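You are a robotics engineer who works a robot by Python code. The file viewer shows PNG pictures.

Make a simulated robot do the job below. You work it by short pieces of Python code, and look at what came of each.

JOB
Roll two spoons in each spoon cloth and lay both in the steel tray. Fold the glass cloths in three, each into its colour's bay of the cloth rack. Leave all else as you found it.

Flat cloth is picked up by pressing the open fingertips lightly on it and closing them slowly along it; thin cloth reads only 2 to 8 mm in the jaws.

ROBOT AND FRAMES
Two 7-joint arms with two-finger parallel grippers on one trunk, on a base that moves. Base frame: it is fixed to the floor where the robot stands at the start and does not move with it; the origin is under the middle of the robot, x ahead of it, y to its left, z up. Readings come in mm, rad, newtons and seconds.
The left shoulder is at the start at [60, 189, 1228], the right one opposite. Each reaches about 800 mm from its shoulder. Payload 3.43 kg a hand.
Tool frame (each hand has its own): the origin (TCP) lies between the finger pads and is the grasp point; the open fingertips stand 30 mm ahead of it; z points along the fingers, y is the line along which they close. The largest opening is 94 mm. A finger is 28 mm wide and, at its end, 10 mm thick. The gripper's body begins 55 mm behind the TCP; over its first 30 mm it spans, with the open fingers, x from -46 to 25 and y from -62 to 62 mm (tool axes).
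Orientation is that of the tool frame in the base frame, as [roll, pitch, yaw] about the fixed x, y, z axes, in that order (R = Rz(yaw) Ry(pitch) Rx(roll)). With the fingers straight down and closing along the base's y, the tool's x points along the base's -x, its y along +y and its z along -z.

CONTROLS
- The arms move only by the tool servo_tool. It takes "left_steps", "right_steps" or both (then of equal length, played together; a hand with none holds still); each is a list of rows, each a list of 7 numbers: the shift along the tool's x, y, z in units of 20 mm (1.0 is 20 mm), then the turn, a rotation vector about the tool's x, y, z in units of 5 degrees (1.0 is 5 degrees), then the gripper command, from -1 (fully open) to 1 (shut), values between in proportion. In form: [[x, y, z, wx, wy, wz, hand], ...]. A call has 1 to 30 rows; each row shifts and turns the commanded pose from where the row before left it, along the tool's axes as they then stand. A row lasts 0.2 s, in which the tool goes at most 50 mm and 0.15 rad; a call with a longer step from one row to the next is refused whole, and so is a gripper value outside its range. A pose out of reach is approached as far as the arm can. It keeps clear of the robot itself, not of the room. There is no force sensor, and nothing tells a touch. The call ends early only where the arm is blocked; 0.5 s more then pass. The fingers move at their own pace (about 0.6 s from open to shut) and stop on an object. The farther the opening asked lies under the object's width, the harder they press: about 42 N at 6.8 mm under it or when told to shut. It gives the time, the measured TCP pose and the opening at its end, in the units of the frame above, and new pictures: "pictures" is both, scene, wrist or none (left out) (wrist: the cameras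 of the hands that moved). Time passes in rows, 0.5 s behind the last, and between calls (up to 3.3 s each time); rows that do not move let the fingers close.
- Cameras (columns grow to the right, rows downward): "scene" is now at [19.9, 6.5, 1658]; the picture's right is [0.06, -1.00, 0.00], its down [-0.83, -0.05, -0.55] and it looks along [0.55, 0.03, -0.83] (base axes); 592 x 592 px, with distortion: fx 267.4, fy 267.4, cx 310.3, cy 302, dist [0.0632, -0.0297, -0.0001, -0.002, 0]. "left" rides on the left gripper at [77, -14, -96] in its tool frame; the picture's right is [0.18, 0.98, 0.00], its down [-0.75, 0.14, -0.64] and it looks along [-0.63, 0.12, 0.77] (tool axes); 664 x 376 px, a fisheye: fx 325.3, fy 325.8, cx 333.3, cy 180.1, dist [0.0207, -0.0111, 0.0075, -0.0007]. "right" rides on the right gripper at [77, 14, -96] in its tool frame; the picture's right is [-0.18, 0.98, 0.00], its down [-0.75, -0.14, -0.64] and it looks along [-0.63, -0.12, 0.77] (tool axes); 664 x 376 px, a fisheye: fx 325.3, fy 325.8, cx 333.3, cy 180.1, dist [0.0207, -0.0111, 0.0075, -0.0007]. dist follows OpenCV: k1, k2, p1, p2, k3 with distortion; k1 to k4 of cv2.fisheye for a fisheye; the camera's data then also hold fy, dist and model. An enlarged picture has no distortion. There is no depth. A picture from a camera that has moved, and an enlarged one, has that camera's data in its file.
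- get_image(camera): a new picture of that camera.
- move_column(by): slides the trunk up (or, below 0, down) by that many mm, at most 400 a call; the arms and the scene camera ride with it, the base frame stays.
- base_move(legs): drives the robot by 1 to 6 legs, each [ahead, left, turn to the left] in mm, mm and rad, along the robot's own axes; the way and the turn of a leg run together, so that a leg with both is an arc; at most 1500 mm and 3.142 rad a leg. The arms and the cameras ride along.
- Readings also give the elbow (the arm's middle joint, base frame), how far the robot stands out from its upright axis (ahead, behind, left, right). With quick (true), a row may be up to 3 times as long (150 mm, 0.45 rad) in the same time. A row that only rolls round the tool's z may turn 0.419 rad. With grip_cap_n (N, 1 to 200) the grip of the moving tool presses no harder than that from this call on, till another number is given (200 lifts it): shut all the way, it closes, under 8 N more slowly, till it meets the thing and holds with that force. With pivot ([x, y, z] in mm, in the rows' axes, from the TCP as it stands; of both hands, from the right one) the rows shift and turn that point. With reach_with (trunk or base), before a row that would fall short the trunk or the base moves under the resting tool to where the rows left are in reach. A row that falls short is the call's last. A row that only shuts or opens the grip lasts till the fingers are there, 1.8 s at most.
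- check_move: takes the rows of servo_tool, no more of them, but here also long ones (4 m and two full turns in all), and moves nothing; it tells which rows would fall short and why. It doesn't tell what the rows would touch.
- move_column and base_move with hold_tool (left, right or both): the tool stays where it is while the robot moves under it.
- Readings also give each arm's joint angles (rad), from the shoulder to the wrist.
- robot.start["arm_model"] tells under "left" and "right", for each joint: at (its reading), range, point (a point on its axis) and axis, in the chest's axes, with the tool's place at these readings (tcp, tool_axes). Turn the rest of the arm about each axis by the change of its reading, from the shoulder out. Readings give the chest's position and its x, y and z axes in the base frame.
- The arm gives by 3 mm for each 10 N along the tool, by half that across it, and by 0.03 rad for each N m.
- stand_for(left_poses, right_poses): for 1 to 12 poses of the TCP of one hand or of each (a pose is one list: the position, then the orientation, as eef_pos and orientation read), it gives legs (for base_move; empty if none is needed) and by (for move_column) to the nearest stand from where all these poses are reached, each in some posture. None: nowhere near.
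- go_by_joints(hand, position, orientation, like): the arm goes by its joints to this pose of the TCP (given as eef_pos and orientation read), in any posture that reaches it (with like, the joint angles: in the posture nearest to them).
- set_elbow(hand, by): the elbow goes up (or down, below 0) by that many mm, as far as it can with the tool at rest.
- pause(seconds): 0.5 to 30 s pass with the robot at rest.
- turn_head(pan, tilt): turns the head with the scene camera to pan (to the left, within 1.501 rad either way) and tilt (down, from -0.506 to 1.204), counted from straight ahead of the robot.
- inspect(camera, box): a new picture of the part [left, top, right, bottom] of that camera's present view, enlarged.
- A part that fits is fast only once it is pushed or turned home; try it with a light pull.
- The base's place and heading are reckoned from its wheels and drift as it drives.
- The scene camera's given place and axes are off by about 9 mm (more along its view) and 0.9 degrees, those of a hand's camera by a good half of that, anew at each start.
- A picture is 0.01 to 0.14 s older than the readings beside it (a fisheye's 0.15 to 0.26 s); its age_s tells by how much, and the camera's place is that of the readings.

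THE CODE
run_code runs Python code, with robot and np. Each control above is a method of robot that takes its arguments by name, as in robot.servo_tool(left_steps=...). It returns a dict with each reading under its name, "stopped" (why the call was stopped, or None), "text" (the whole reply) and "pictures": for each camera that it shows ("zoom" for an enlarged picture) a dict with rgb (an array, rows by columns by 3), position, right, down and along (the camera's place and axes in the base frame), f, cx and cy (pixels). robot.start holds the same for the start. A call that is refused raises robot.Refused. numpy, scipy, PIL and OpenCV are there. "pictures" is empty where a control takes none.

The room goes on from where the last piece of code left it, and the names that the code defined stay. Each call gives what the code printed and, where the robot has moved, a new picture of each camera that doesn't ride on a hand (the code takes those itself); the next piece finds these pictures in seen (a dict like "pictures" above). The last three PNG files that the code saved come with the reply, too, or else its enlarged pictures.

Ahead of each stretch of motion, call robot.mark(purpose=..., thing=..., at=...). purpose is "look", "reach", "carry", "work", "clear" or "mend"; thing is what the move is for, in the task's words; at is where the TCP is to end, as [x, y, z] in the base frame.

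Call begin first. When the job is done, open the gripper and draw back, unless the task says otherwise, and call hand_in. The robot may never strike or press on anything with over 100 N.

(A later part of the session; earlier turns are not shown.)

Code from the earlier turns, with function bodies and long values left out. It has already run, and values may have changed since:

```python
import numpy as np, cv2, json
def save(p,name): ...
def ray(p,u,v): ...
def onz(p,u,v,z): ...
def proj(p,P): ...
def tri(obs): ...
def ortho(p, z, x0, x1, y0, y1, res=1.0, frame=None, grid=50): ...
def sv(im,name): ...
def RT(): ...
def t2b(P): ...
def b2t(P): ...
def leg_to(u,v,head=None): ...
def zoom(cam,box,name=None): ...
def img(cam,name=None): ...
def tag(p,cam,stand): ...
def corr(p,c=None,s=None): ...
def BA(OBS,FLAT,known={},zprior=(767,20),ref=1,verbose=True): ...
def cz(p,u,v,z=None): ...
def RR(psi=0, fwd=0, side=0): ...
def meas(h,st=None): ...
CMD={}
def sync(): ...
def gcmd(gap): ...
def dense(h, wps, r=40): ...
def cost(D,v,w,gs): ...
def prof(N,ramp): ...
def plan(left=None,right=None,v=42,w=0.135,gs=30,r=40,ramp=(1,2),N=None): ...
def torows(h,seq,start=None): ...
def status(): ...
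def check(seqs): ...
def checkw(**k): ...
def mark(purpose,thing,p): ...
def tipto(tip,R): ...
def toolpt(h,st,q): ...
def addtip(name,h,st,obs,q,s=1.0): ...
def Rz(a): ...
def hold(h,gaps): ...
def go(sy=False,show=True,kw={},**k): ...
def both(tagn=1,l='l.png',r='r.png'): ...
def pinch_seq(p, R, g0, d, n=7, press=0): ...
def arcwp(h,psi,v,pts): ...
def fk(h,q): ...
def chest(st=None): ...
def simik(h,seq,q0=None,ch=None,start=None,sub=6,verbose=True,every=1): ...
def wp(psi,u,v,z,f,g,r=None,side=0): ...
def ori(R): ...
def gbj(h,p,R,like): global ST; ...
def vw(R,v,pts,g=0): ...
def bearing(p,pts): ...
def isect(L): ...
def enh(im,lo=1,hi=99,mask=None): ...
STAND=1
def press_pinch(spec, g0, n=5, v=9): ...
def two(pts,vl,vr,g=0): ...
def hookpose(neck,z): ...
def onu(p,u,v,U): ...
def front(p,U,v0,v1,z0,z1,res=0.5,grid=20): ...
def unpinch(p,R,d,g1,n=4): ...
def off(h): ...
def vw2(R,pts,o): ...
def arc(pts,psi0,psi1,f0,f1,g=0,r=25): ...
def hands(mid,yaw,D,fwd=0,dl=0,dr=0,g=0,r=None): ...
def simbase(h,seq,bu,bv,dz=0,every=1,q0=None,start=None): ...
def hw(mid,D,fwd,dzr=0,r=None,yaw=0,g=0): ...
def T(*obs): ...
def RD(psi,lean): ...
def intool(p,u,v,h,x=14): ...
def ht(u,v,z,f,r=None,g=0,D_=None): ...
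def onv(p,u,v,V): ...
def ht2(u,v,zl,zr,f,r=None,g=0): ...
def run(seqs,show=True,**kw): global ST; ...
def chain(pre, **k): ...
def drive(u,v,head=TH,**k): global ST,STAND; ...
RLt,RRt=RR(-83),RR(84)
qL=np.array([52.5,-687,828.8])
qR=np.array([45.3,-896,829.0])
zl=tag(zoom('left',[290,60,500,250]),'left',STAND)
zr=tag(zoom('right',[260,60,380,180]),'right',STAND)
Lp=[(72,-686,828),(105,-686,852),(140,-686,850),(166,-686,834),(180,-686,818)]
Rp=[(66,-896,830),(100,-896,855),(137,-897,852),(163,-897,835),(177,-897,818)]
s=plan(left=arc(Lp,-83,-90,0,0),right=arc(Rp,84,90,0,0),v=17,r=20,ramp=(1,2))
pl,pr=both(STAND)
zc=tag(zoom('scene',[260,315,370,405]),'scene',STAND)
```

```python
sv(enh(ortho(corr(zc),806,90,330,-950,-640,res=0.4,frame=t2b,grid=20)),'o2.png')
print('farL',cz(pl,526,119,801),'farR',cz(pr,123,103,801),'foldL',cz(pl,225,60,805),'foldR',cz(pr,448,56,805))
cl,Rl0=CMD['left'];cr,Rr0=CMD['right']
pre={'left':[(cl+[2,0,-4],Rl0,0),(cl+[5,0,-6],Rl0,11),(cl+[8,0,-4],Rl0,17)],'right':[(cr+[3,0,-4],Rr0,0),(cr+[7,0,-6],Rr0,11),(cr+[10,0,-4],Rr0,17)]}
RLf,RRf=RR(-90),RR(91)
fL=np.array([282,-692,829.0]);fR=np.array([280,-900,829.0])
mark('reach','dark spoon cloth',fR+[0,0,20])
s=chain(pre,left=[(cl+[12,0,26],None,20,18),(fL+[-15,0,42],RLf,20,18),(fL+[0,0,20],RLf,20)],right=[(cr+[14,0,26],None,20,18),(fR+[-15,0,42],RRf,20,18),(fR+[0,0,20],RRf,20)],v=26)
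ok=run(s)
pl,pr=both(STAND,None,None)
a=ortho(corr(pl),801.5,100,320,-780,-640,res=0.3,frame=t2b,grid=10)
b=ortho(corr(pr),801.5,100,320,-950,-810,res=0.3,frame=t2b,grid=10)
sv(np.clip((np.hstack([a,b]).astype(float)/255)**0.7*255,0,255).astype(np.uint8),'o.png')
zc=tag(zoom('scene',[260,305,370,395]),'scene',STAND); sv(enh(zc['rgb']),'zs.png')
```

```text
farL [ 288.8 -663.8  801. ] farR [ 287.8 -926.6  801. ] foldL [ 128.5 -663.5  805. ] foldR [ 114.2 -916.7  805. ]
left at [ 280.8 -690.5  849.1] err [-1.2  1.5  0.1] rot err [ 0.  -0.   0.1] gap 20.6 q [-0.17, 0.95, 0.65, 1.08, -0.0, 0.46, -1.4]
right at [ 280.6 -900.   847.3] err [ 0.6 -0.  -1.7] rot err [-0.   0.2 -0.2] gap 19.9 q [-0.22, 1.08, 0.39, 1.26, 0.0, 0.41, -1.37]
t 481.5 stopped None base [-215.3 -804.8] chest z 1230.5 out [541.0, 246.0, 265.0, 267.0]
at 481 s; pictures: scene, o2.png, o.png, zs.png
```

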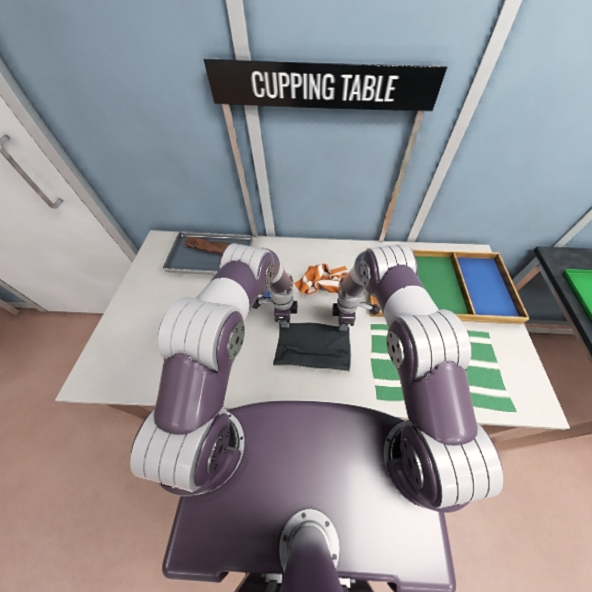

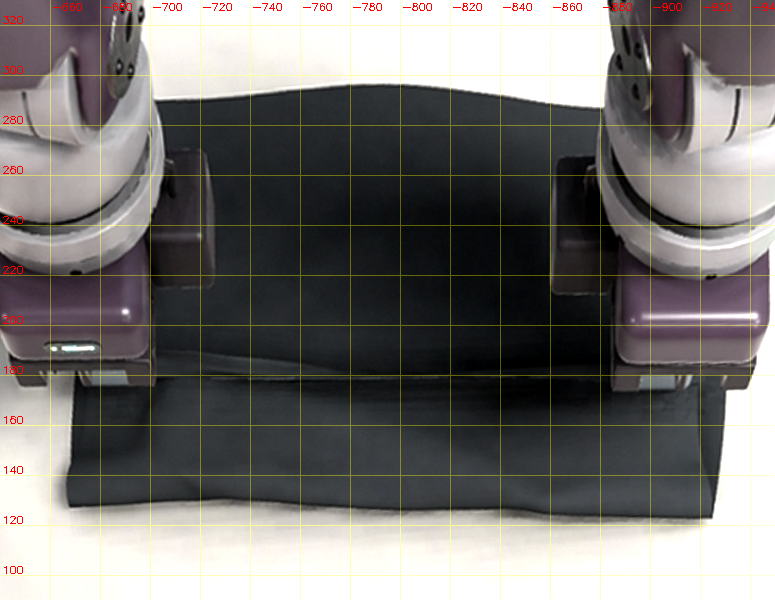

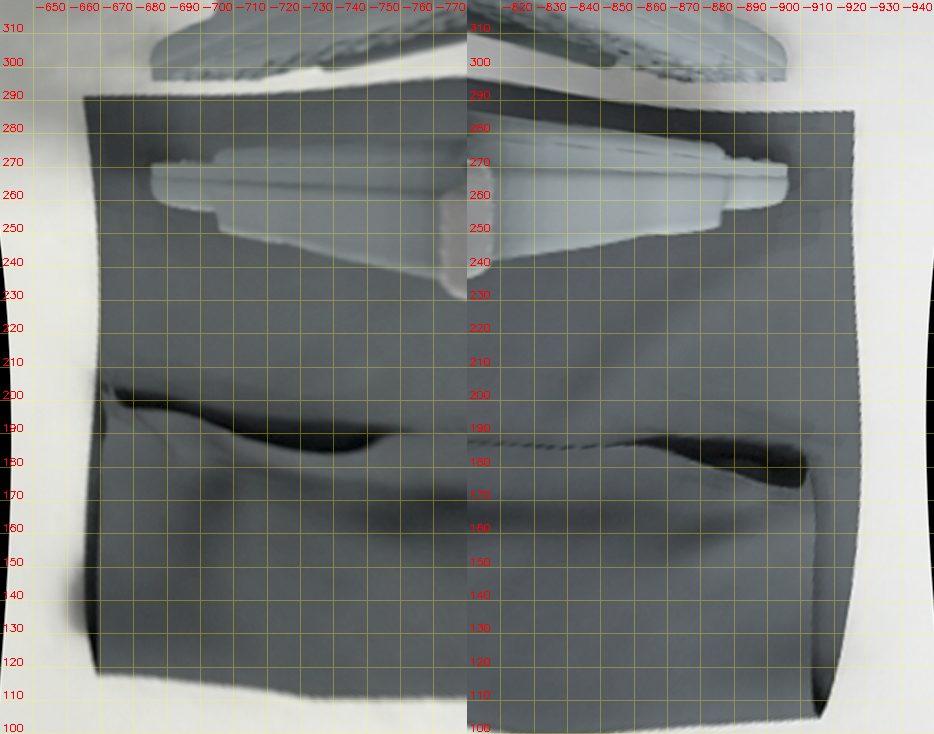

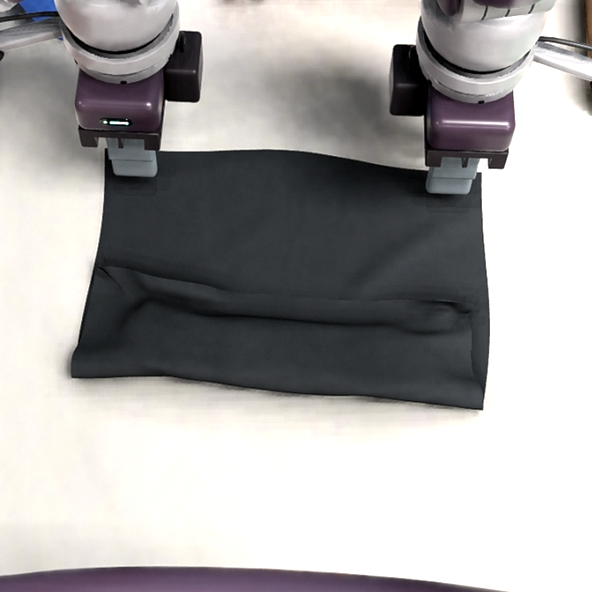

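```python
fL=np.array([279,-693,828.8]);fR=np.array([273.5,-900,829.2])
mark('reach','dark spoon cloth',fR)
ok=press_pinch({'left':(fL,RLf,[-1,0,0]),'right':(fR,RRf,[-1,0,0])},20,n=5,v=8)
pl,pr=both(STAND)
```

```text
left at [ 272.2 -693.5  831.1] err [ 1.2 -0.5  2.3] rot err [-0.1 -0.2  0. ] gap 1.3 q [-0.18, 0.99, 0.67, 1.07, 0.0, 0.41, -1.4]
right at [ 267.5 -899.2  831.5] err [2.  0.8 2.3] rot err [ 0.1 -0.1 -0. ] gap 5.4 q [-0.22, 1.09, 0.42, 1.28, 0.0, 0.35, -1.36]
t 488.8 stopped None base [-215.3 -804.8] chest z 1231.2 out [532.0, 246.0, 265.0, 267.0]
at 489 s; pictures: scene, l.png, r.png
```

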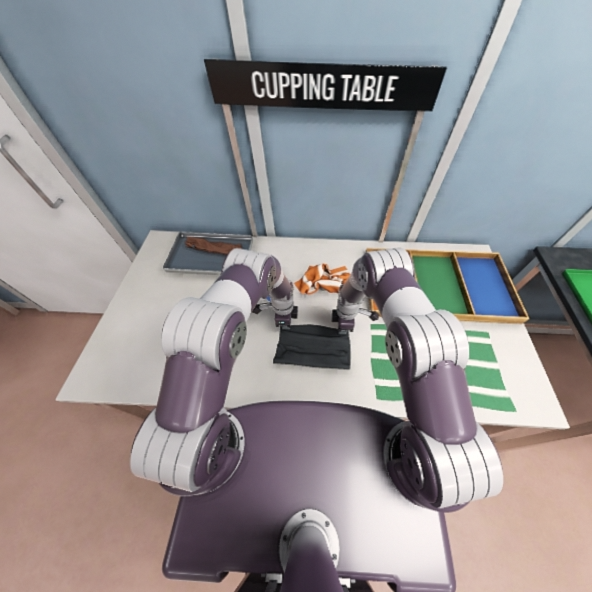

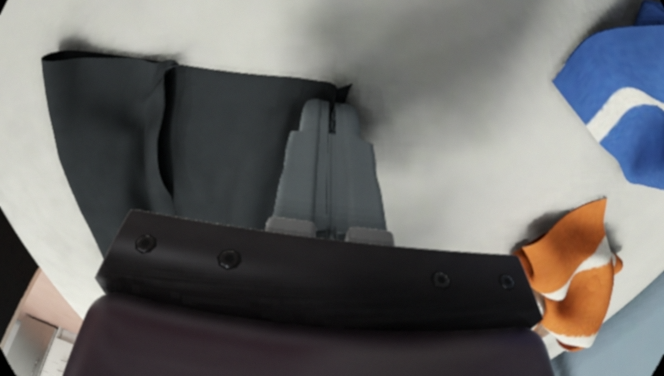

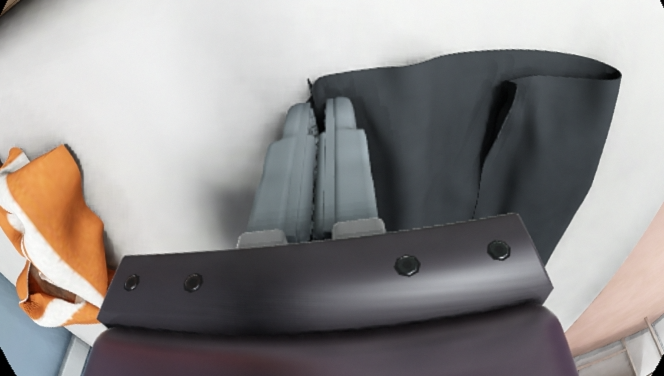

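```python
Lp=[(252,-692,842),(210,-691,870),(165,-690,867),(128,-689,840),(105,-688,812)]
Rp=[(248,-898,840),(208,-897,868),(165,-896,865),(130,-896,838),(106,-895,812)]
s=plan(left=arc(Lp,-90,-90,0,0),right=arc(Rp,91,89,0,0),v=21,r=25,ramp=(1,3))
for h in s: simik(h,s[h],every=3)
mark('work','dark spoon cloth',[106,-895,842])
ok=run(s)
pl,pr=both(STAND)
zc=tag(zoom('scene',[260,315,370,405]),'scene',STAND); sv(enh(zc['rgb']),'zs.png')
```

```text
l 0 [267.0, -693.0, 838.0] [-0.17, 0.96, 0.68, 1.09, 0.0, 0.41, -1.4] 
l 3 [232.0, -692.0, 885.0] [-0.19, 0.71, 0.77, 1.31, 0.0, 0.35, -1.39] 
l 6 [175.0, -690.0, 897.0] [-0.21, 0.54, 0.88, 1.52, 0.0, 0.21, -1.36] 
l 9 [125.0, -689.0, 865.0] [-0.24, 0.54, 0.99, 1.58, 0.02, 0.03, -1.35] 
l 12 [105.0, -688.0, 842.0] [-0.26, 0.5, 1.19, 1.44, 0.1, 0.01, -1.41] 
r 0 [262.0, -900.0, 838.0] [-0.23, 1.07, 0.43, 1.3, -0.0, 0.35, -1.35] 
r 3 [228.0, -898.0, 884.0] [-0.26, 0.85, 0.49, 1.51, -0.0, 0.29, -1.32] 
r 6 [173.0, -896.0, 894.0] [-0.3, 0.71, 0.58, 1.7, -0.01, 0.15, -1.26] 
r 9 [126.0, -896.0, 863.0] [-0.35, 0.66, 0.81, 1.66, -0.1, 0.01, -1.11] 
r 12 [106.0, -895.0, 842.0] [-0.38, 0.57, 1.08, 1.48, -0.13, 0.01, -1.05] 
left at [ 104.9 -687.3  842.5] err [-0.1  0.7  0.5] rot err [-0.1  0.   0.1] gap 1.3 q [-0.27, 0.59, 1.03, 1.57, -0.04, -0.06, -1.27]
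right at [ 106.7 -895.1  841.7] err [ 0.7 -0.1 -0.3] rot err [-0. -0. -0.] gap 0.0 q [-0.37, 0.78, 0.73, 1.75, 0.0, -0.12, -1.18]
t 491.9 stopped None base [-215.3 -804.8] chest z 1231.2 out [396.0, 246.0, 269.0, 273.0]
at 492 s; pictures: scene, l.png, r.png, zs.png
```

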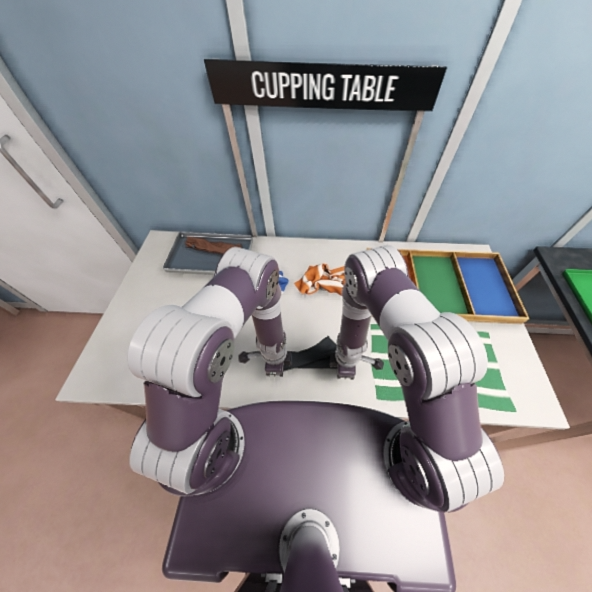

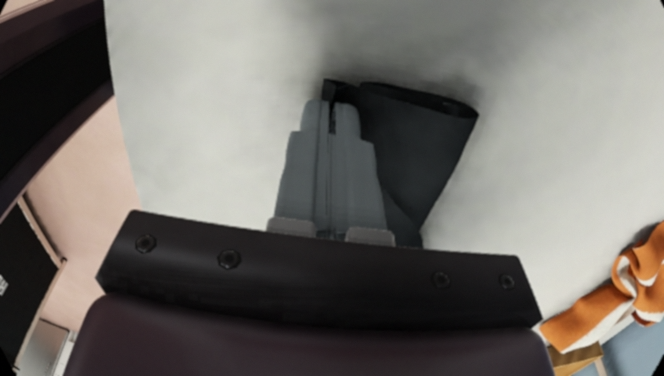

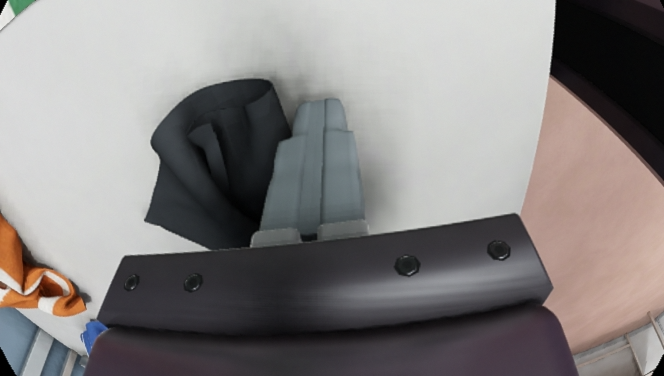

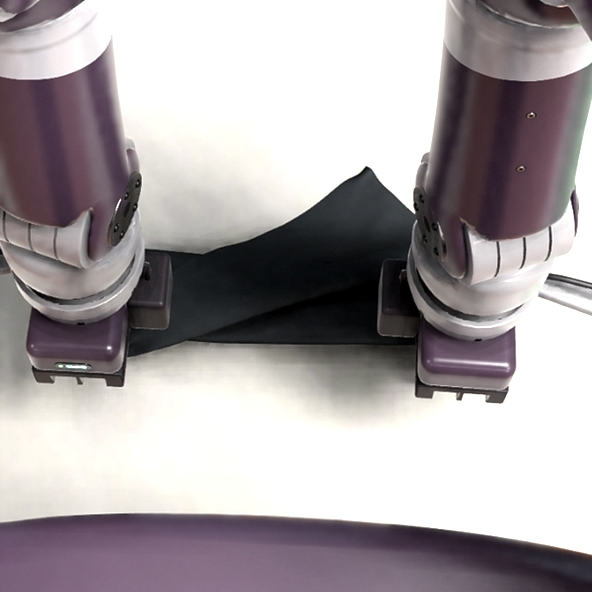

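```python
def gam(im,g=0.55): return np.clip((im.astype(float)/255)**g*255,0,255).astype(np.uint8)
def dk(im,lo=15,hi=95): return np.clip((im.astype(float)-lo)/(hi-lo)*255,0,255).astype(np.uint8)
sv(dk(ortho(corr(zc),805,80,290,-950,-640,res=0.4,frame=t2b,grid=None)),'o2.png')
sv(dk(ortho(corr(pr),804,90,280,-950,-790,res=0.25,frame=t2b,grid=None),30,130),'o.png')
zr=tag(zoom('right',[130,65,320,255]),'right',STAND); sv(dk(zr['rgb'],30,130),'zr.png')
print(T((zc,366,168),(pr,146,221)))
```

```text
(array([ 243.8, -849.3,  807.7]), [0.4, 0.4])
at 492 s; pictures: o2.png, o.png, zr.png
```

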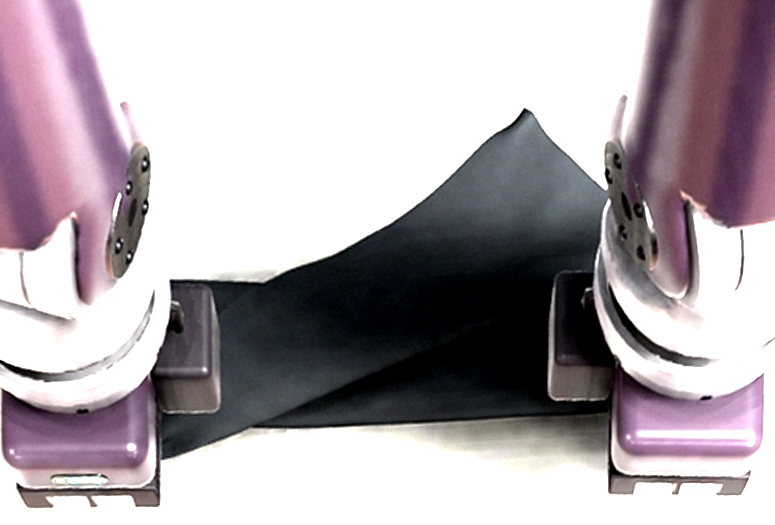

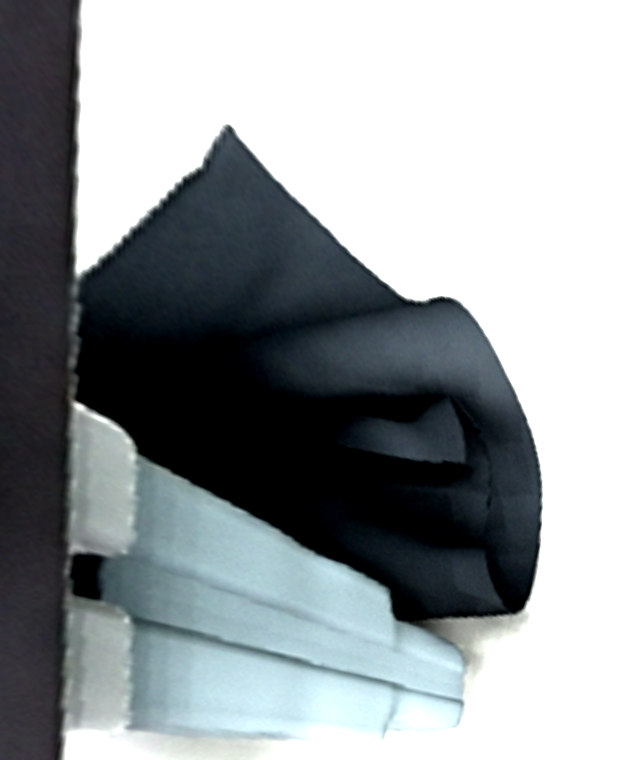

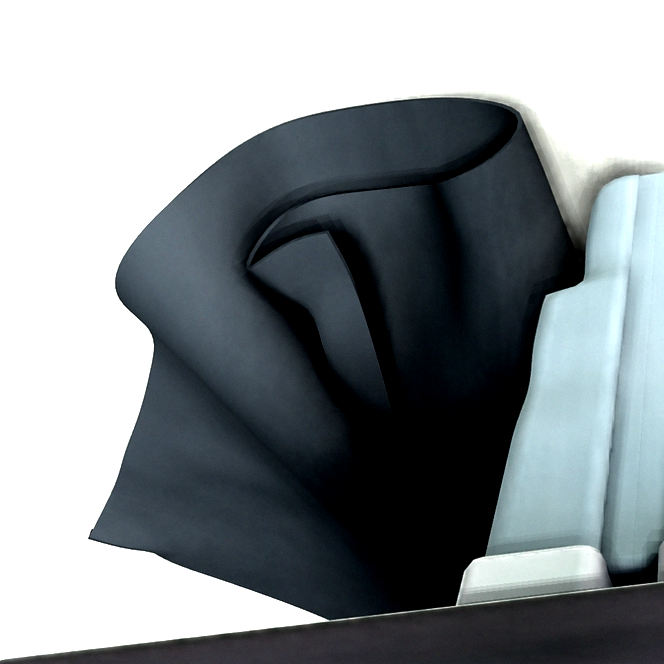

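```python
Rq=RR(128); q=np.array([220,-842.5,828.5])
c,R=CMD['right']
mark('mend','dark spoon cloth',q)
s=plan(right=[(c+[4,0,36],None,15,22),(q+[-25,-12,48],Rq,24,22),(q+[0,0,22],Rq,24)],v=26)
simik('right',s['right'],every=2)
ok=run(s)
pr=tag(img('right','r.png'),'right',STAND)
sv(gam(ortho(corr(pr),802,160,280,-920,-780,res=0.2,frame=t2b,grid=10),0.7),'o.png')
```

```text
r 0 [107.0, -895.0, 854.0] [-0.38, 0.74, 0.71, 1.78, 0.01, -0.09, -1.19] 
r 2 [127.0, -887.0, 878.0] [-0.38, 0.73, 0.6, 1.82, 0.07, -0.01, -1.37] 
r 4 [158.0, -872.0, 877.0] [-0.38, 1.18, -0.21, 2.16, 0.06, 0.01, -1.61] 
r 6 [187.0, -858.0, 875.0] [-0.39, 1.22, -0.24, 2.05, -0.01, 0.11, -1.8] 
r 8 [215.0, -845.0, 856.0] [-0.39, 1.32, -0.27, 1.89, -0.0, 0.2, -1.84] 
r 9 [220.0, -842.0, 850.0] [-0.39, 1.35, -0.28, 1.85, -0.0, 0.22, -1.84] 
left at [ 105.1 -687.   842.7] err [0.1 1.  0.7] rot err [-0.2  0.1  0.1] gap 1.3 q [-0.27, 0.59, 1.03, 1.57, -0.04, -0.06, -1.27]
right at [ 219.5 -842.8  849. ] err [-0.5 -0.3 -1.5] rot err [-0.2  0.2  0.4] gap 24.0 q [-0.39, 1.0, 0.41, 1.46, -0.01, 0.27, -1.84]
t 494.3 stopped None base [-215.3 -804.8] chest z 1231.2 out [489.0, 246.0, 270.0, 274.0]
at 494 s; pictures: scene, r.png, o.png
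```

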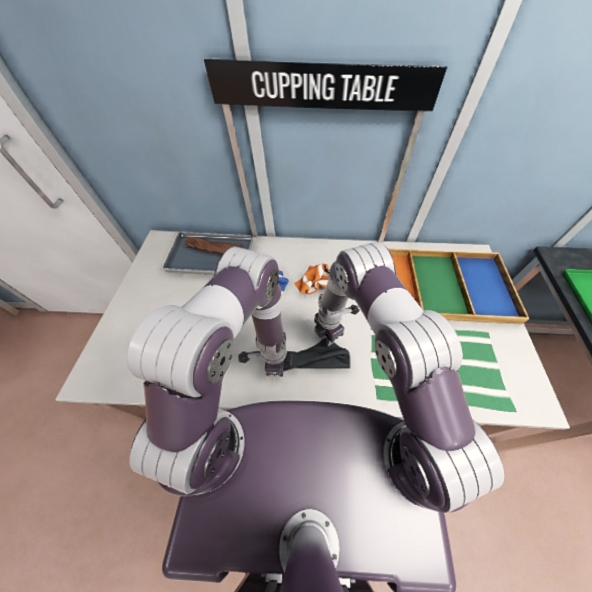

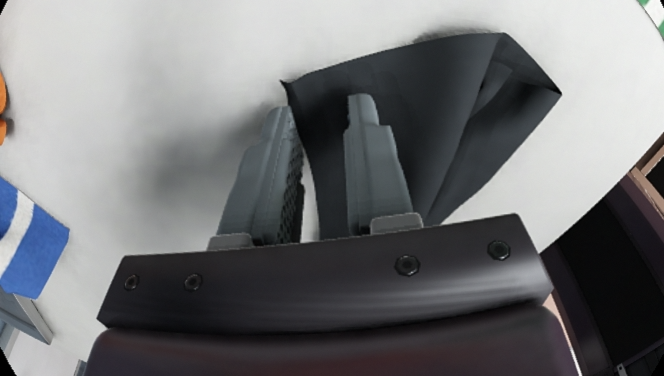

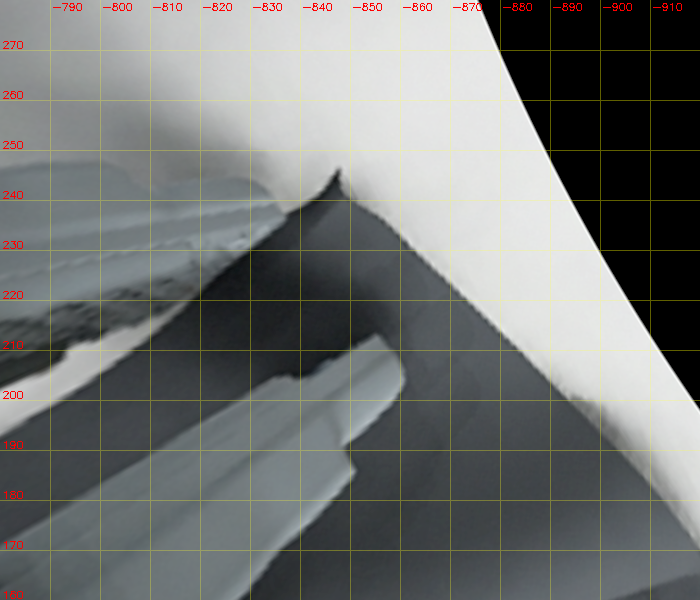

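```python
q=np.array([216.3,-840.3,828.5])
ok=press_pinch({'right':(q,Rq,[0,0,0])},24,n=5,v=8)
pr=tag(img('right','r.png'),'right',STAND)
zr=tag(zoom('right',[260,60,380,180]),'right',STAND); sv(gam(zr['rgb'],0.6),'zr.png')
```

```text
left at [ 104.9 -686.9  842.8] err [-0.1  1.1  0.8] rot err [-0.2  0.1  0.1] gap 1.3 q [-0.27, 0.59, 1.03, 1.57, -0.04, -0.06, -1.26]
right at [ 218.7 -840.6  830.7] err [ 2.4 -0.3  2.2] rot err [ 0.2 -0.2 -0. ] gap 1.9 q [-0.4, 1.05, 0.42, 1.43, 0.0, 0.24, -1.84]
t 497.9 stopped None base [-215.3 -804.8] chest z 1231.2 out [485.0, 246.0, 270.0, 274.0]
at 498 s; pictures: scene, r.png, zr.png
```

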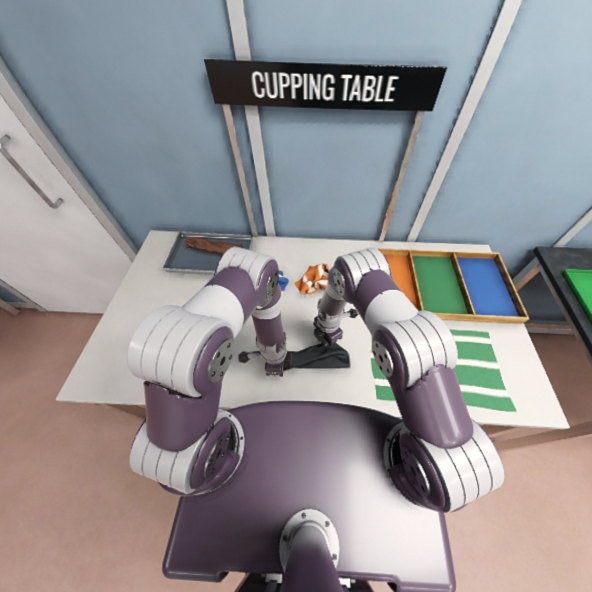

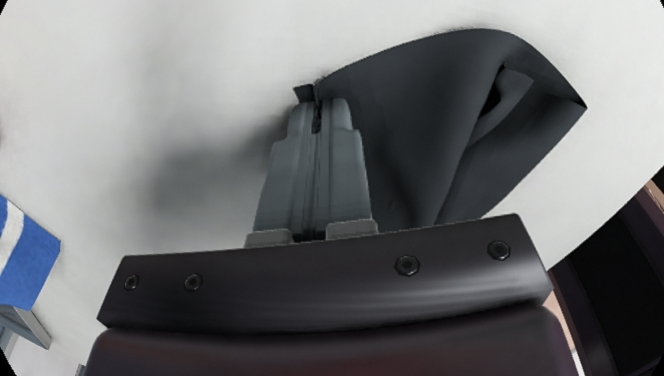

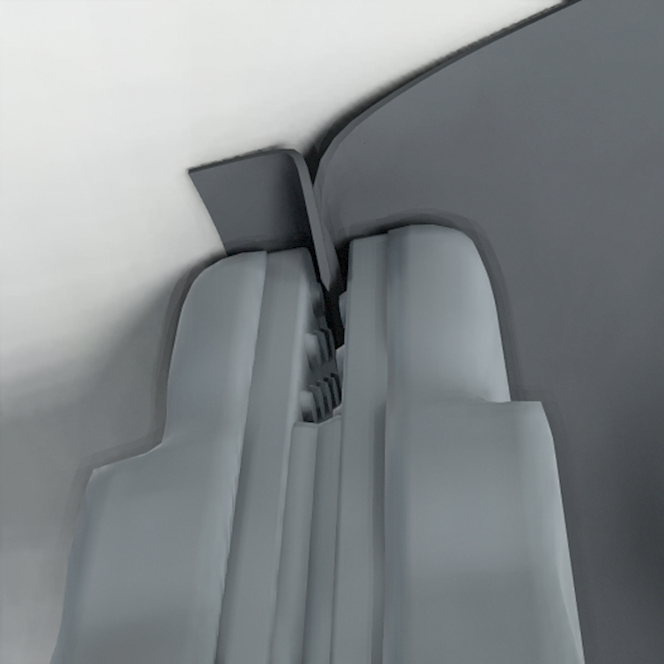

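```python
Rp=[(208,-850,832),(180,-868,856),(148,-884,850),(124,-893,832),(110,-896,813)]
s=plan(right=arc(Rp,128,89,0,0),v=18,r=20,ramp=(1,2))
simik('right',s['right'],every=3)
mark('mend','dark spoon cloth',[110,-896,843])
ok=run(s)
pl,pr=both(STAND)
zc=tag(zoom('scene',[260,315,370,405]),'scene',STAND); sv(enh(zc['rgb']),'zs.png')
```

```text
r 0 [214.0, -843.0, 837.0] [-0.4, 1.04, 0.42, 1.44, -0.0, 0.24, -1.8] 
r 3 [190.0, -861.0, 877.0] [-0.38, 0.86, 0.47, 1.62, -0.0, 0.19, -1.63] 
r 6 [146.0, -884.0, 877.0] [-0.36, 0.77, 0.56, 1.77, -0.01, 0.04, -1.44] 
r 9 [113.0, -895.0, 848.0] [-0.37, 0.6, 1.0, 1.53, -0.07, 0.01, -1.15] 
r 10 [110.0, -896.0, 843.0] [-0.37, 0.59, 1.05, 1.5, -0.07, 0.01, -1.12] 
left at [ 105.2 -687.3  842.7] err [0.2 0.7 0.7] rot err [-0.2  0.1  0.1] gap 1.3 q [-0.27, 0.6, 1.03, 1.58, -0.05, -0.06, -1.25]
right at [ 110.9 -895.2  842.4] err [ 0.9  0.8 -0.6] rot err [-0.1  0.1  0.1] gap 1.9 q [-0.36, 0.77, 0.74, 1.73, 0.0, -0.09, -1.19]
t 500.4 stopped None base [-215.3 -804.8] chest z 1231.2 out [398.0, 246.0, 269.0, 273.0]
at 500 s; pictures: scene, l.png, r.png, zs.png
```

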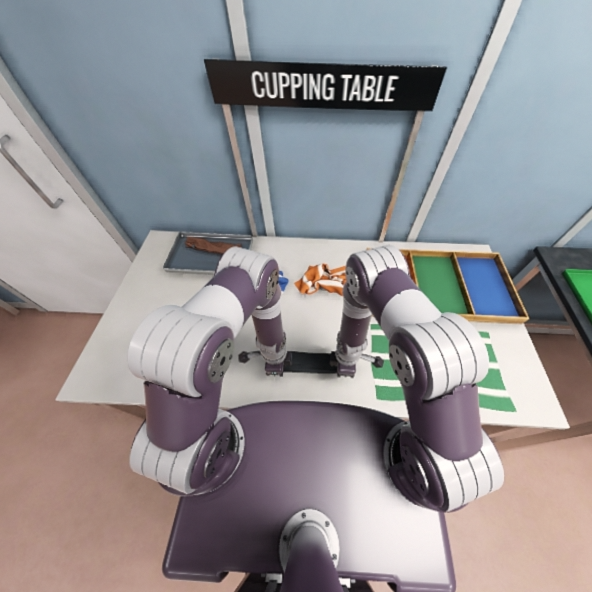

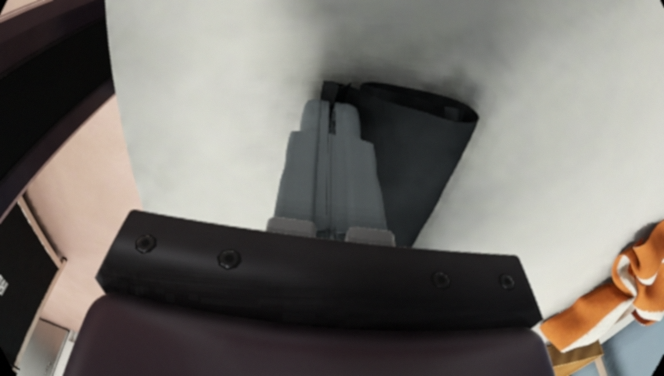

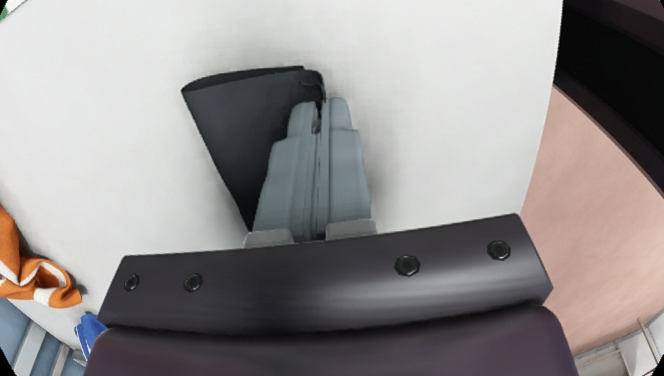

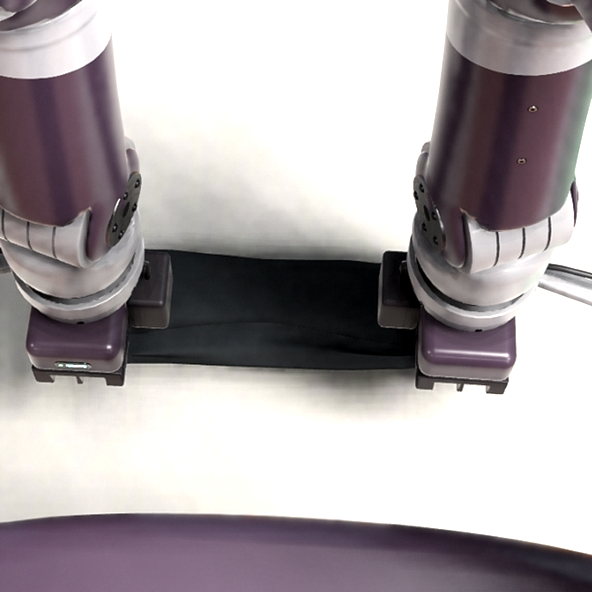

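```python
cl,Rl0=CMD['left'];cr,Rr0=CMD['right']
pre={'left':[(cl+[1,0,-5],Rl0,0),(cl+[-2,0,-6],Rl0,10),(cl+[-4,0,-4],Rl0,15)],'right':[(cr+[-2,0,-5],Rr0,0),(cr+[-5,0,-7],Rr0,10),(cr+[-7,0,-5],Rr0,15)]}
RLe,RRe=RR(-90),RR(90)
eL=np.array([152,-674,829.5]);eR=np.array([150,-912,829.5])
mark('reach','dark spoon roll',eR+[0,0,34])
s=chain(pre,left=[(cl+[-3,0,32],None,18,18),(eL+[-12,0,48],RLe,34,15),(eL+[0,0,34],RLe,34)],right=[(cr+[-6,0,32],None,18,18),(eR+[-12,0,48],RRe,34,15),(eR+[0,0,34],RRe,34)],v=22)
ok=run(s)
pl,pr=both(STAND,None,None)
zc=tag(zoom('scene',[260,315,370,405]),'scene',STAND); sv(dk(zc['rgb'],15,110),'zs.png')
sv(gam(ortho(corr(zc),806,70,220,-950,-640,res=0.35,frame=t2b,grid=20),0.7),'o2.png')
a=ortho(corr(pl),804,70,220,-770,-640,res=0.3,frame=t2b,grid=10)
b=ortho(corr(pr),804,70,220,-950,-820,res=0.3,frame=t2b,grid=10)
sv(gam(np.hstack([a,b]),0.7),'o.png')
```

```text
left at [ 151.1 -675.3  865.1] err [-0.9 -1.3  1.6] rot err [-0.1  0.3 -0.1] gap 34.2 q [-0.18, 0.59, 0.94, 1.53, 0.02, 0.09, -1.41]
right at [ 150.8 -912.5  863.1] err [ 0.8 -0.5 -0.4] rot err [-0.   0.1  0. ] gap 34.3 q [-0.27, 0.76, 0.65, 1.72, 0.0, 0.02, -1.3]
t 503.5 stopped None base [-215.3 -804.8] chest z 1231.2 out [418.0, 246.0, 265.0, 269.0]
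at 503 s; pictures: scene, zs.png, o2.png, o.png
```

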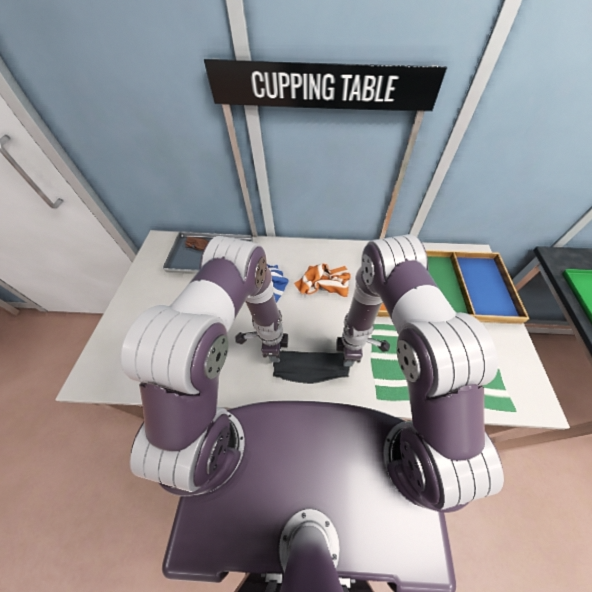

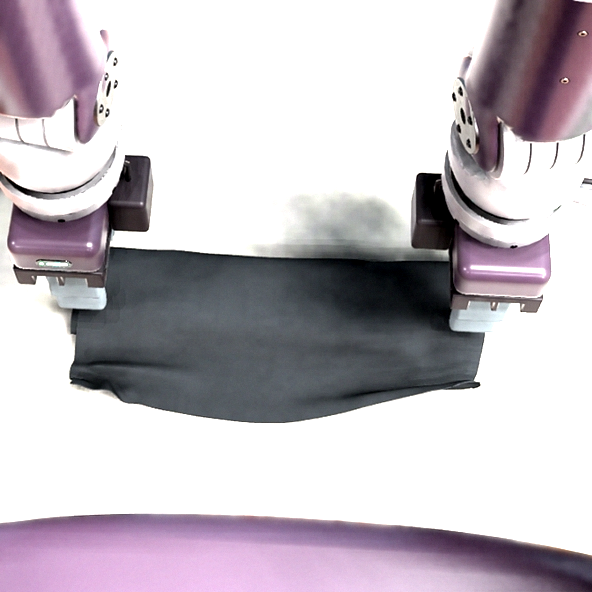

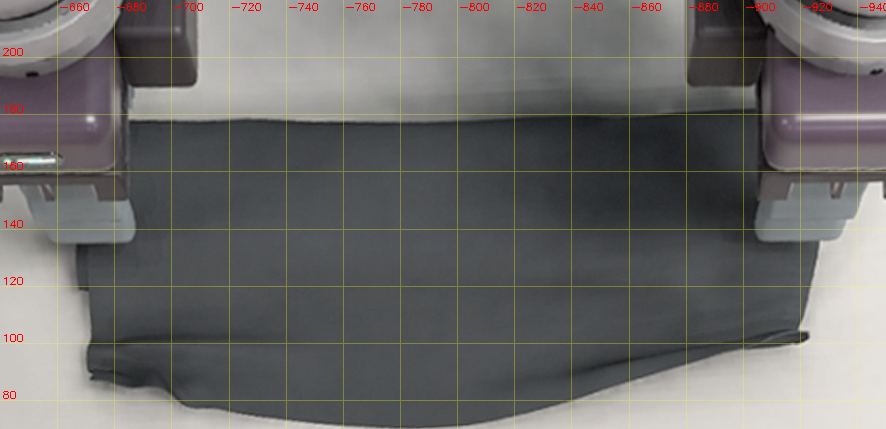

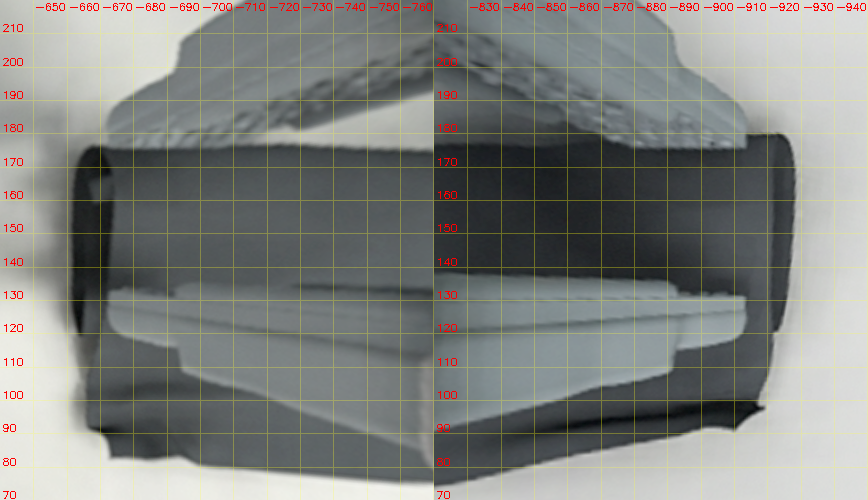

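```python
eL=np.array([148.5,-675,829.8]);eR=np.array([149,-912,830.0])
mark('reach','dark spoon roll',eR)
s=plan(left=[(eL+[0,0,10],RLe,34,5),(eL,RLe,34)],right=[(eR+[0,0,10],RRe,34,5),(eR,RRe,34)],v=8,ramp=(0,2))
ok=run(s)
zl=tag(zoom('left',[240,50,440,250]),'left',STAND); sv(gam(zl['rgb'],0.5),'zl.png')
zr=tag(zoom('right',[220,50,420,250]),'right',STAND); sv(gam(zr['rgb'],0.6),'zr.png')
```

```text
left at [ 148.  -673.6  832.8] err [-0.5  1.4  3. ] rot err [-0.3 -0.1 -0. ] gap 33.9 q [-0.19, 0.65, 1.0, 1.42, 0.04, 0.06, -1.43]
right at [ 149.7 -912.2  832.3] err [ 0.7 -0.2  2.3] rot err [ 0.1 -0.1  0. ] gap 34.3 q [-0.27, 0.87, 0.62, 1.68, -0.01, -0.02, -1.28]
t 504.9 stopped None base [-215.3 -804.8] chest z 1227.5 out [422.0, 246.0, 265.0, 269.0]
at 505 s; pictures: scene, zl.png, zr.png
```

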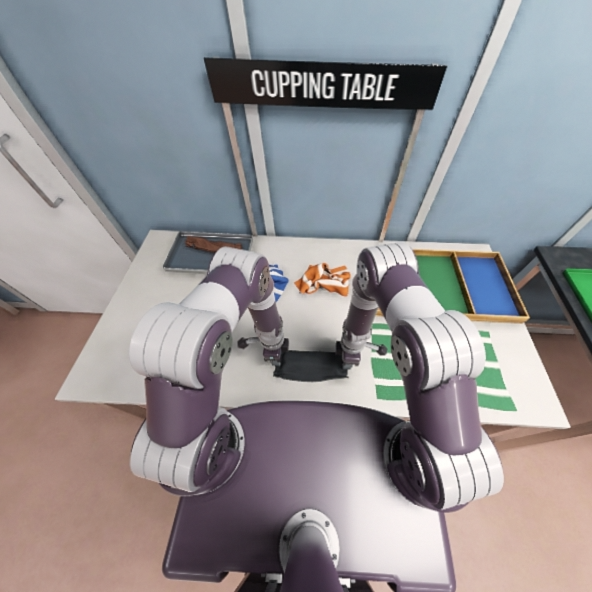

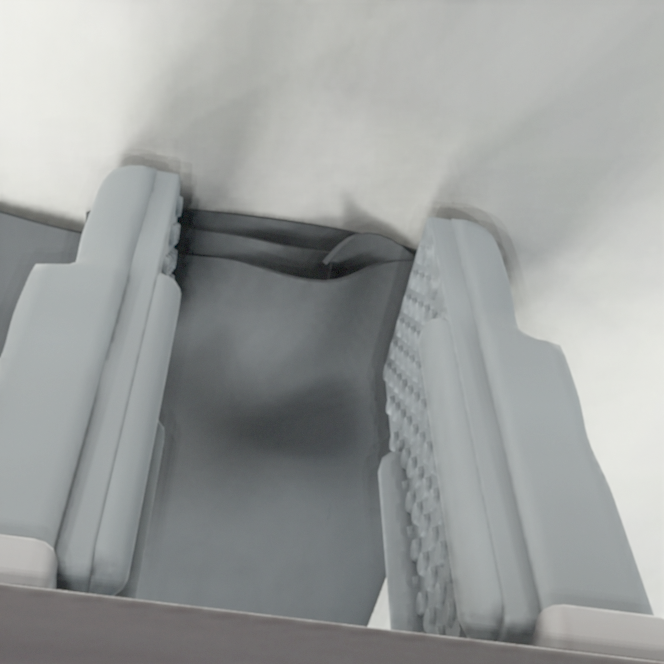

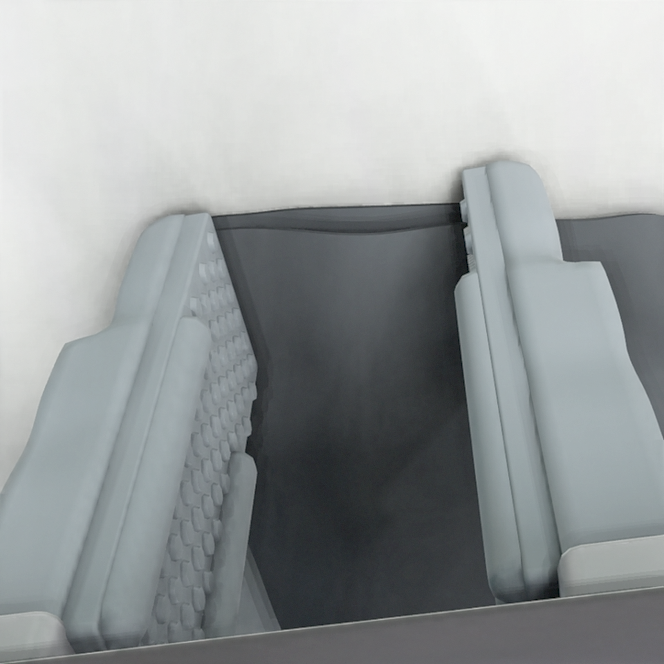

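```python
n=6;L=[];Rr_=[]
for i in range(1,n+1):
    f=i/n
    L.append((eL+[0,-5*f,0],RLe,34*(1-f))); Rr_.append((eR+[0,5*f,-0.3],RRe,34*(1-f)))
L.append(L[-1]);Rr_.append(Rr_[-1])
ok=run({'left':L,'right':Rr_})
zl=tag(zoom('left',[260,60,400,200]),'left',STAND); sv(gam(zl['rgb'],0.5),'zl.png')
zr=tag(zoom('right',[250,60,390,200]),'right',STAND); sv(gam(zr['rgb'],0.6),'zr.png')
zc=tag(zoom('scene',[260,315,370,405]),'scene',STAND); sv(dk(zc['rgb'],15,110),'zs.png')
```

```text
left at [ 148.7 -679.9  832.9] err [0.2 0.1 3.1] rot err [-0.2 -0.1  0.3] gap 6.5 q [-0.2, 0.65, 1.0, 1.42, 0.05, 0.07, -1.42]
right at [ 150.3 -908.   831.6] err [ 1.3 -1.   1.9] rot err [0.1 0.  0. ] gap 7.0 q [-0.28, 0.89, 0.57, 1.7, -0.08, -0.02, -1.2]
t 512.1 stopped None base [-215.3 -804.8] chest z 1227.2 out [424.0, 246.0, 266.0, 270.0]
at 512 s; pictures: scene, zl.png, zr.png, zs.png
```

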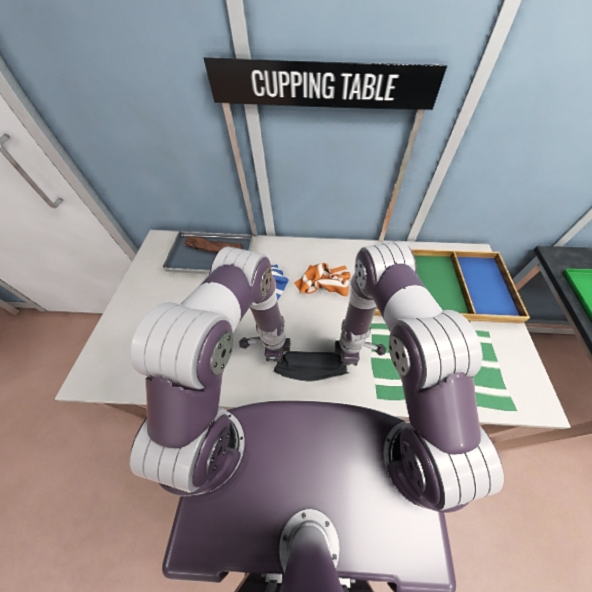

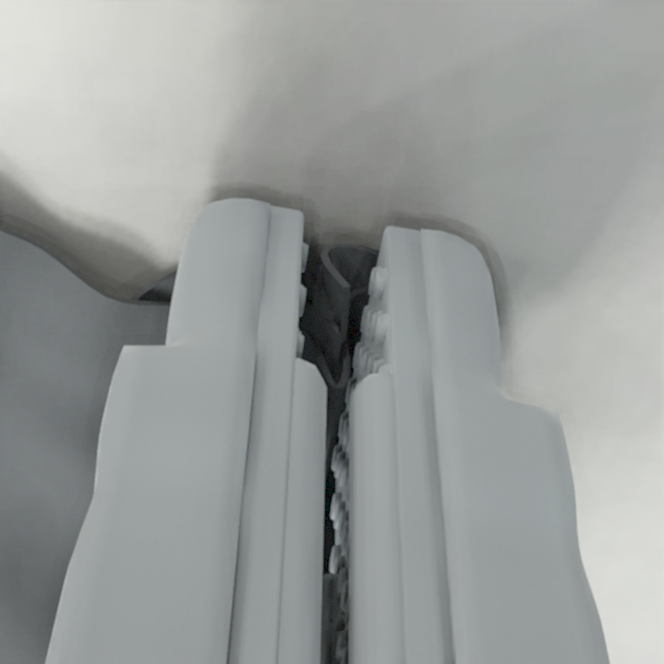

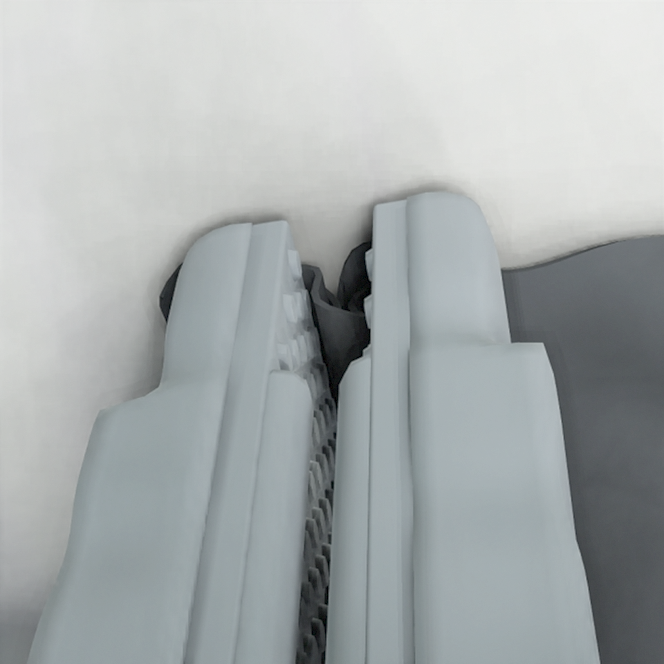

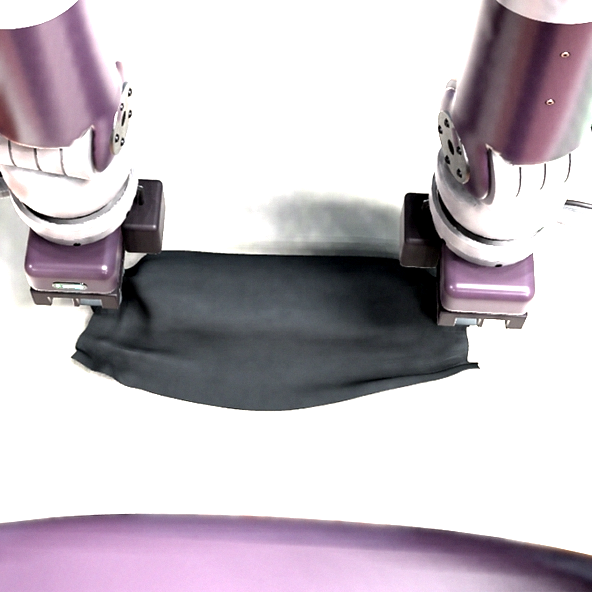

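```python
cl,cr=CMD['left'][0],CMD['right'][0]
mark('carry','dark spoon roll',[344,-433,843])
ok=run({'left':[(cl+[0,0,7],RLe,0),(cl+[0,-1,14],RLe,0)],'right':[(cr+[0,0,7],RRe,0),(cr+[0,1,14],RRe,0)]},show=False)
drive(-20,-335)
zl=tag(zoom('left',[260,60,400,200]),'left',STAND); sv(gam(zl['rgb'],0.5),'zl.png')
zr=tag(zoom('right',[250,60,390,200]),'right',STAND); sv(gam(zr['rgb'],0.6),'zr.png')
zc=tag(zoom('scene',[245,255,385,395]),'scene',STAND); sv(gam(zc['rgb'],0.8),'zs.png')
```

```text
[195.3 469.8   0. ]
left at [ 348.8 -193.4  843.9] err [0. 0. 0.] rot err [0. 0. 0.] gap 3.3 q [-0.2, 0.62, 0.99, 1.45, 0.05, 0.08, -1.42]
right at [ 349.8 -421.1  844.6] err [0. 0. 0.] rot err [0. 0. 0.] gap 6.2 q [-0.29, 0.86, 0.56, 1.73, -0.12, -0.01, -1.17]
t 547.7 stopped None base [ -11.4 -321.2] chest z 1227.2 out [424.0, 256.0, 266.0, 270.0]
heading 0.34
at 548 s; pictures: scene, zl.png, zr.png, zs.png
```

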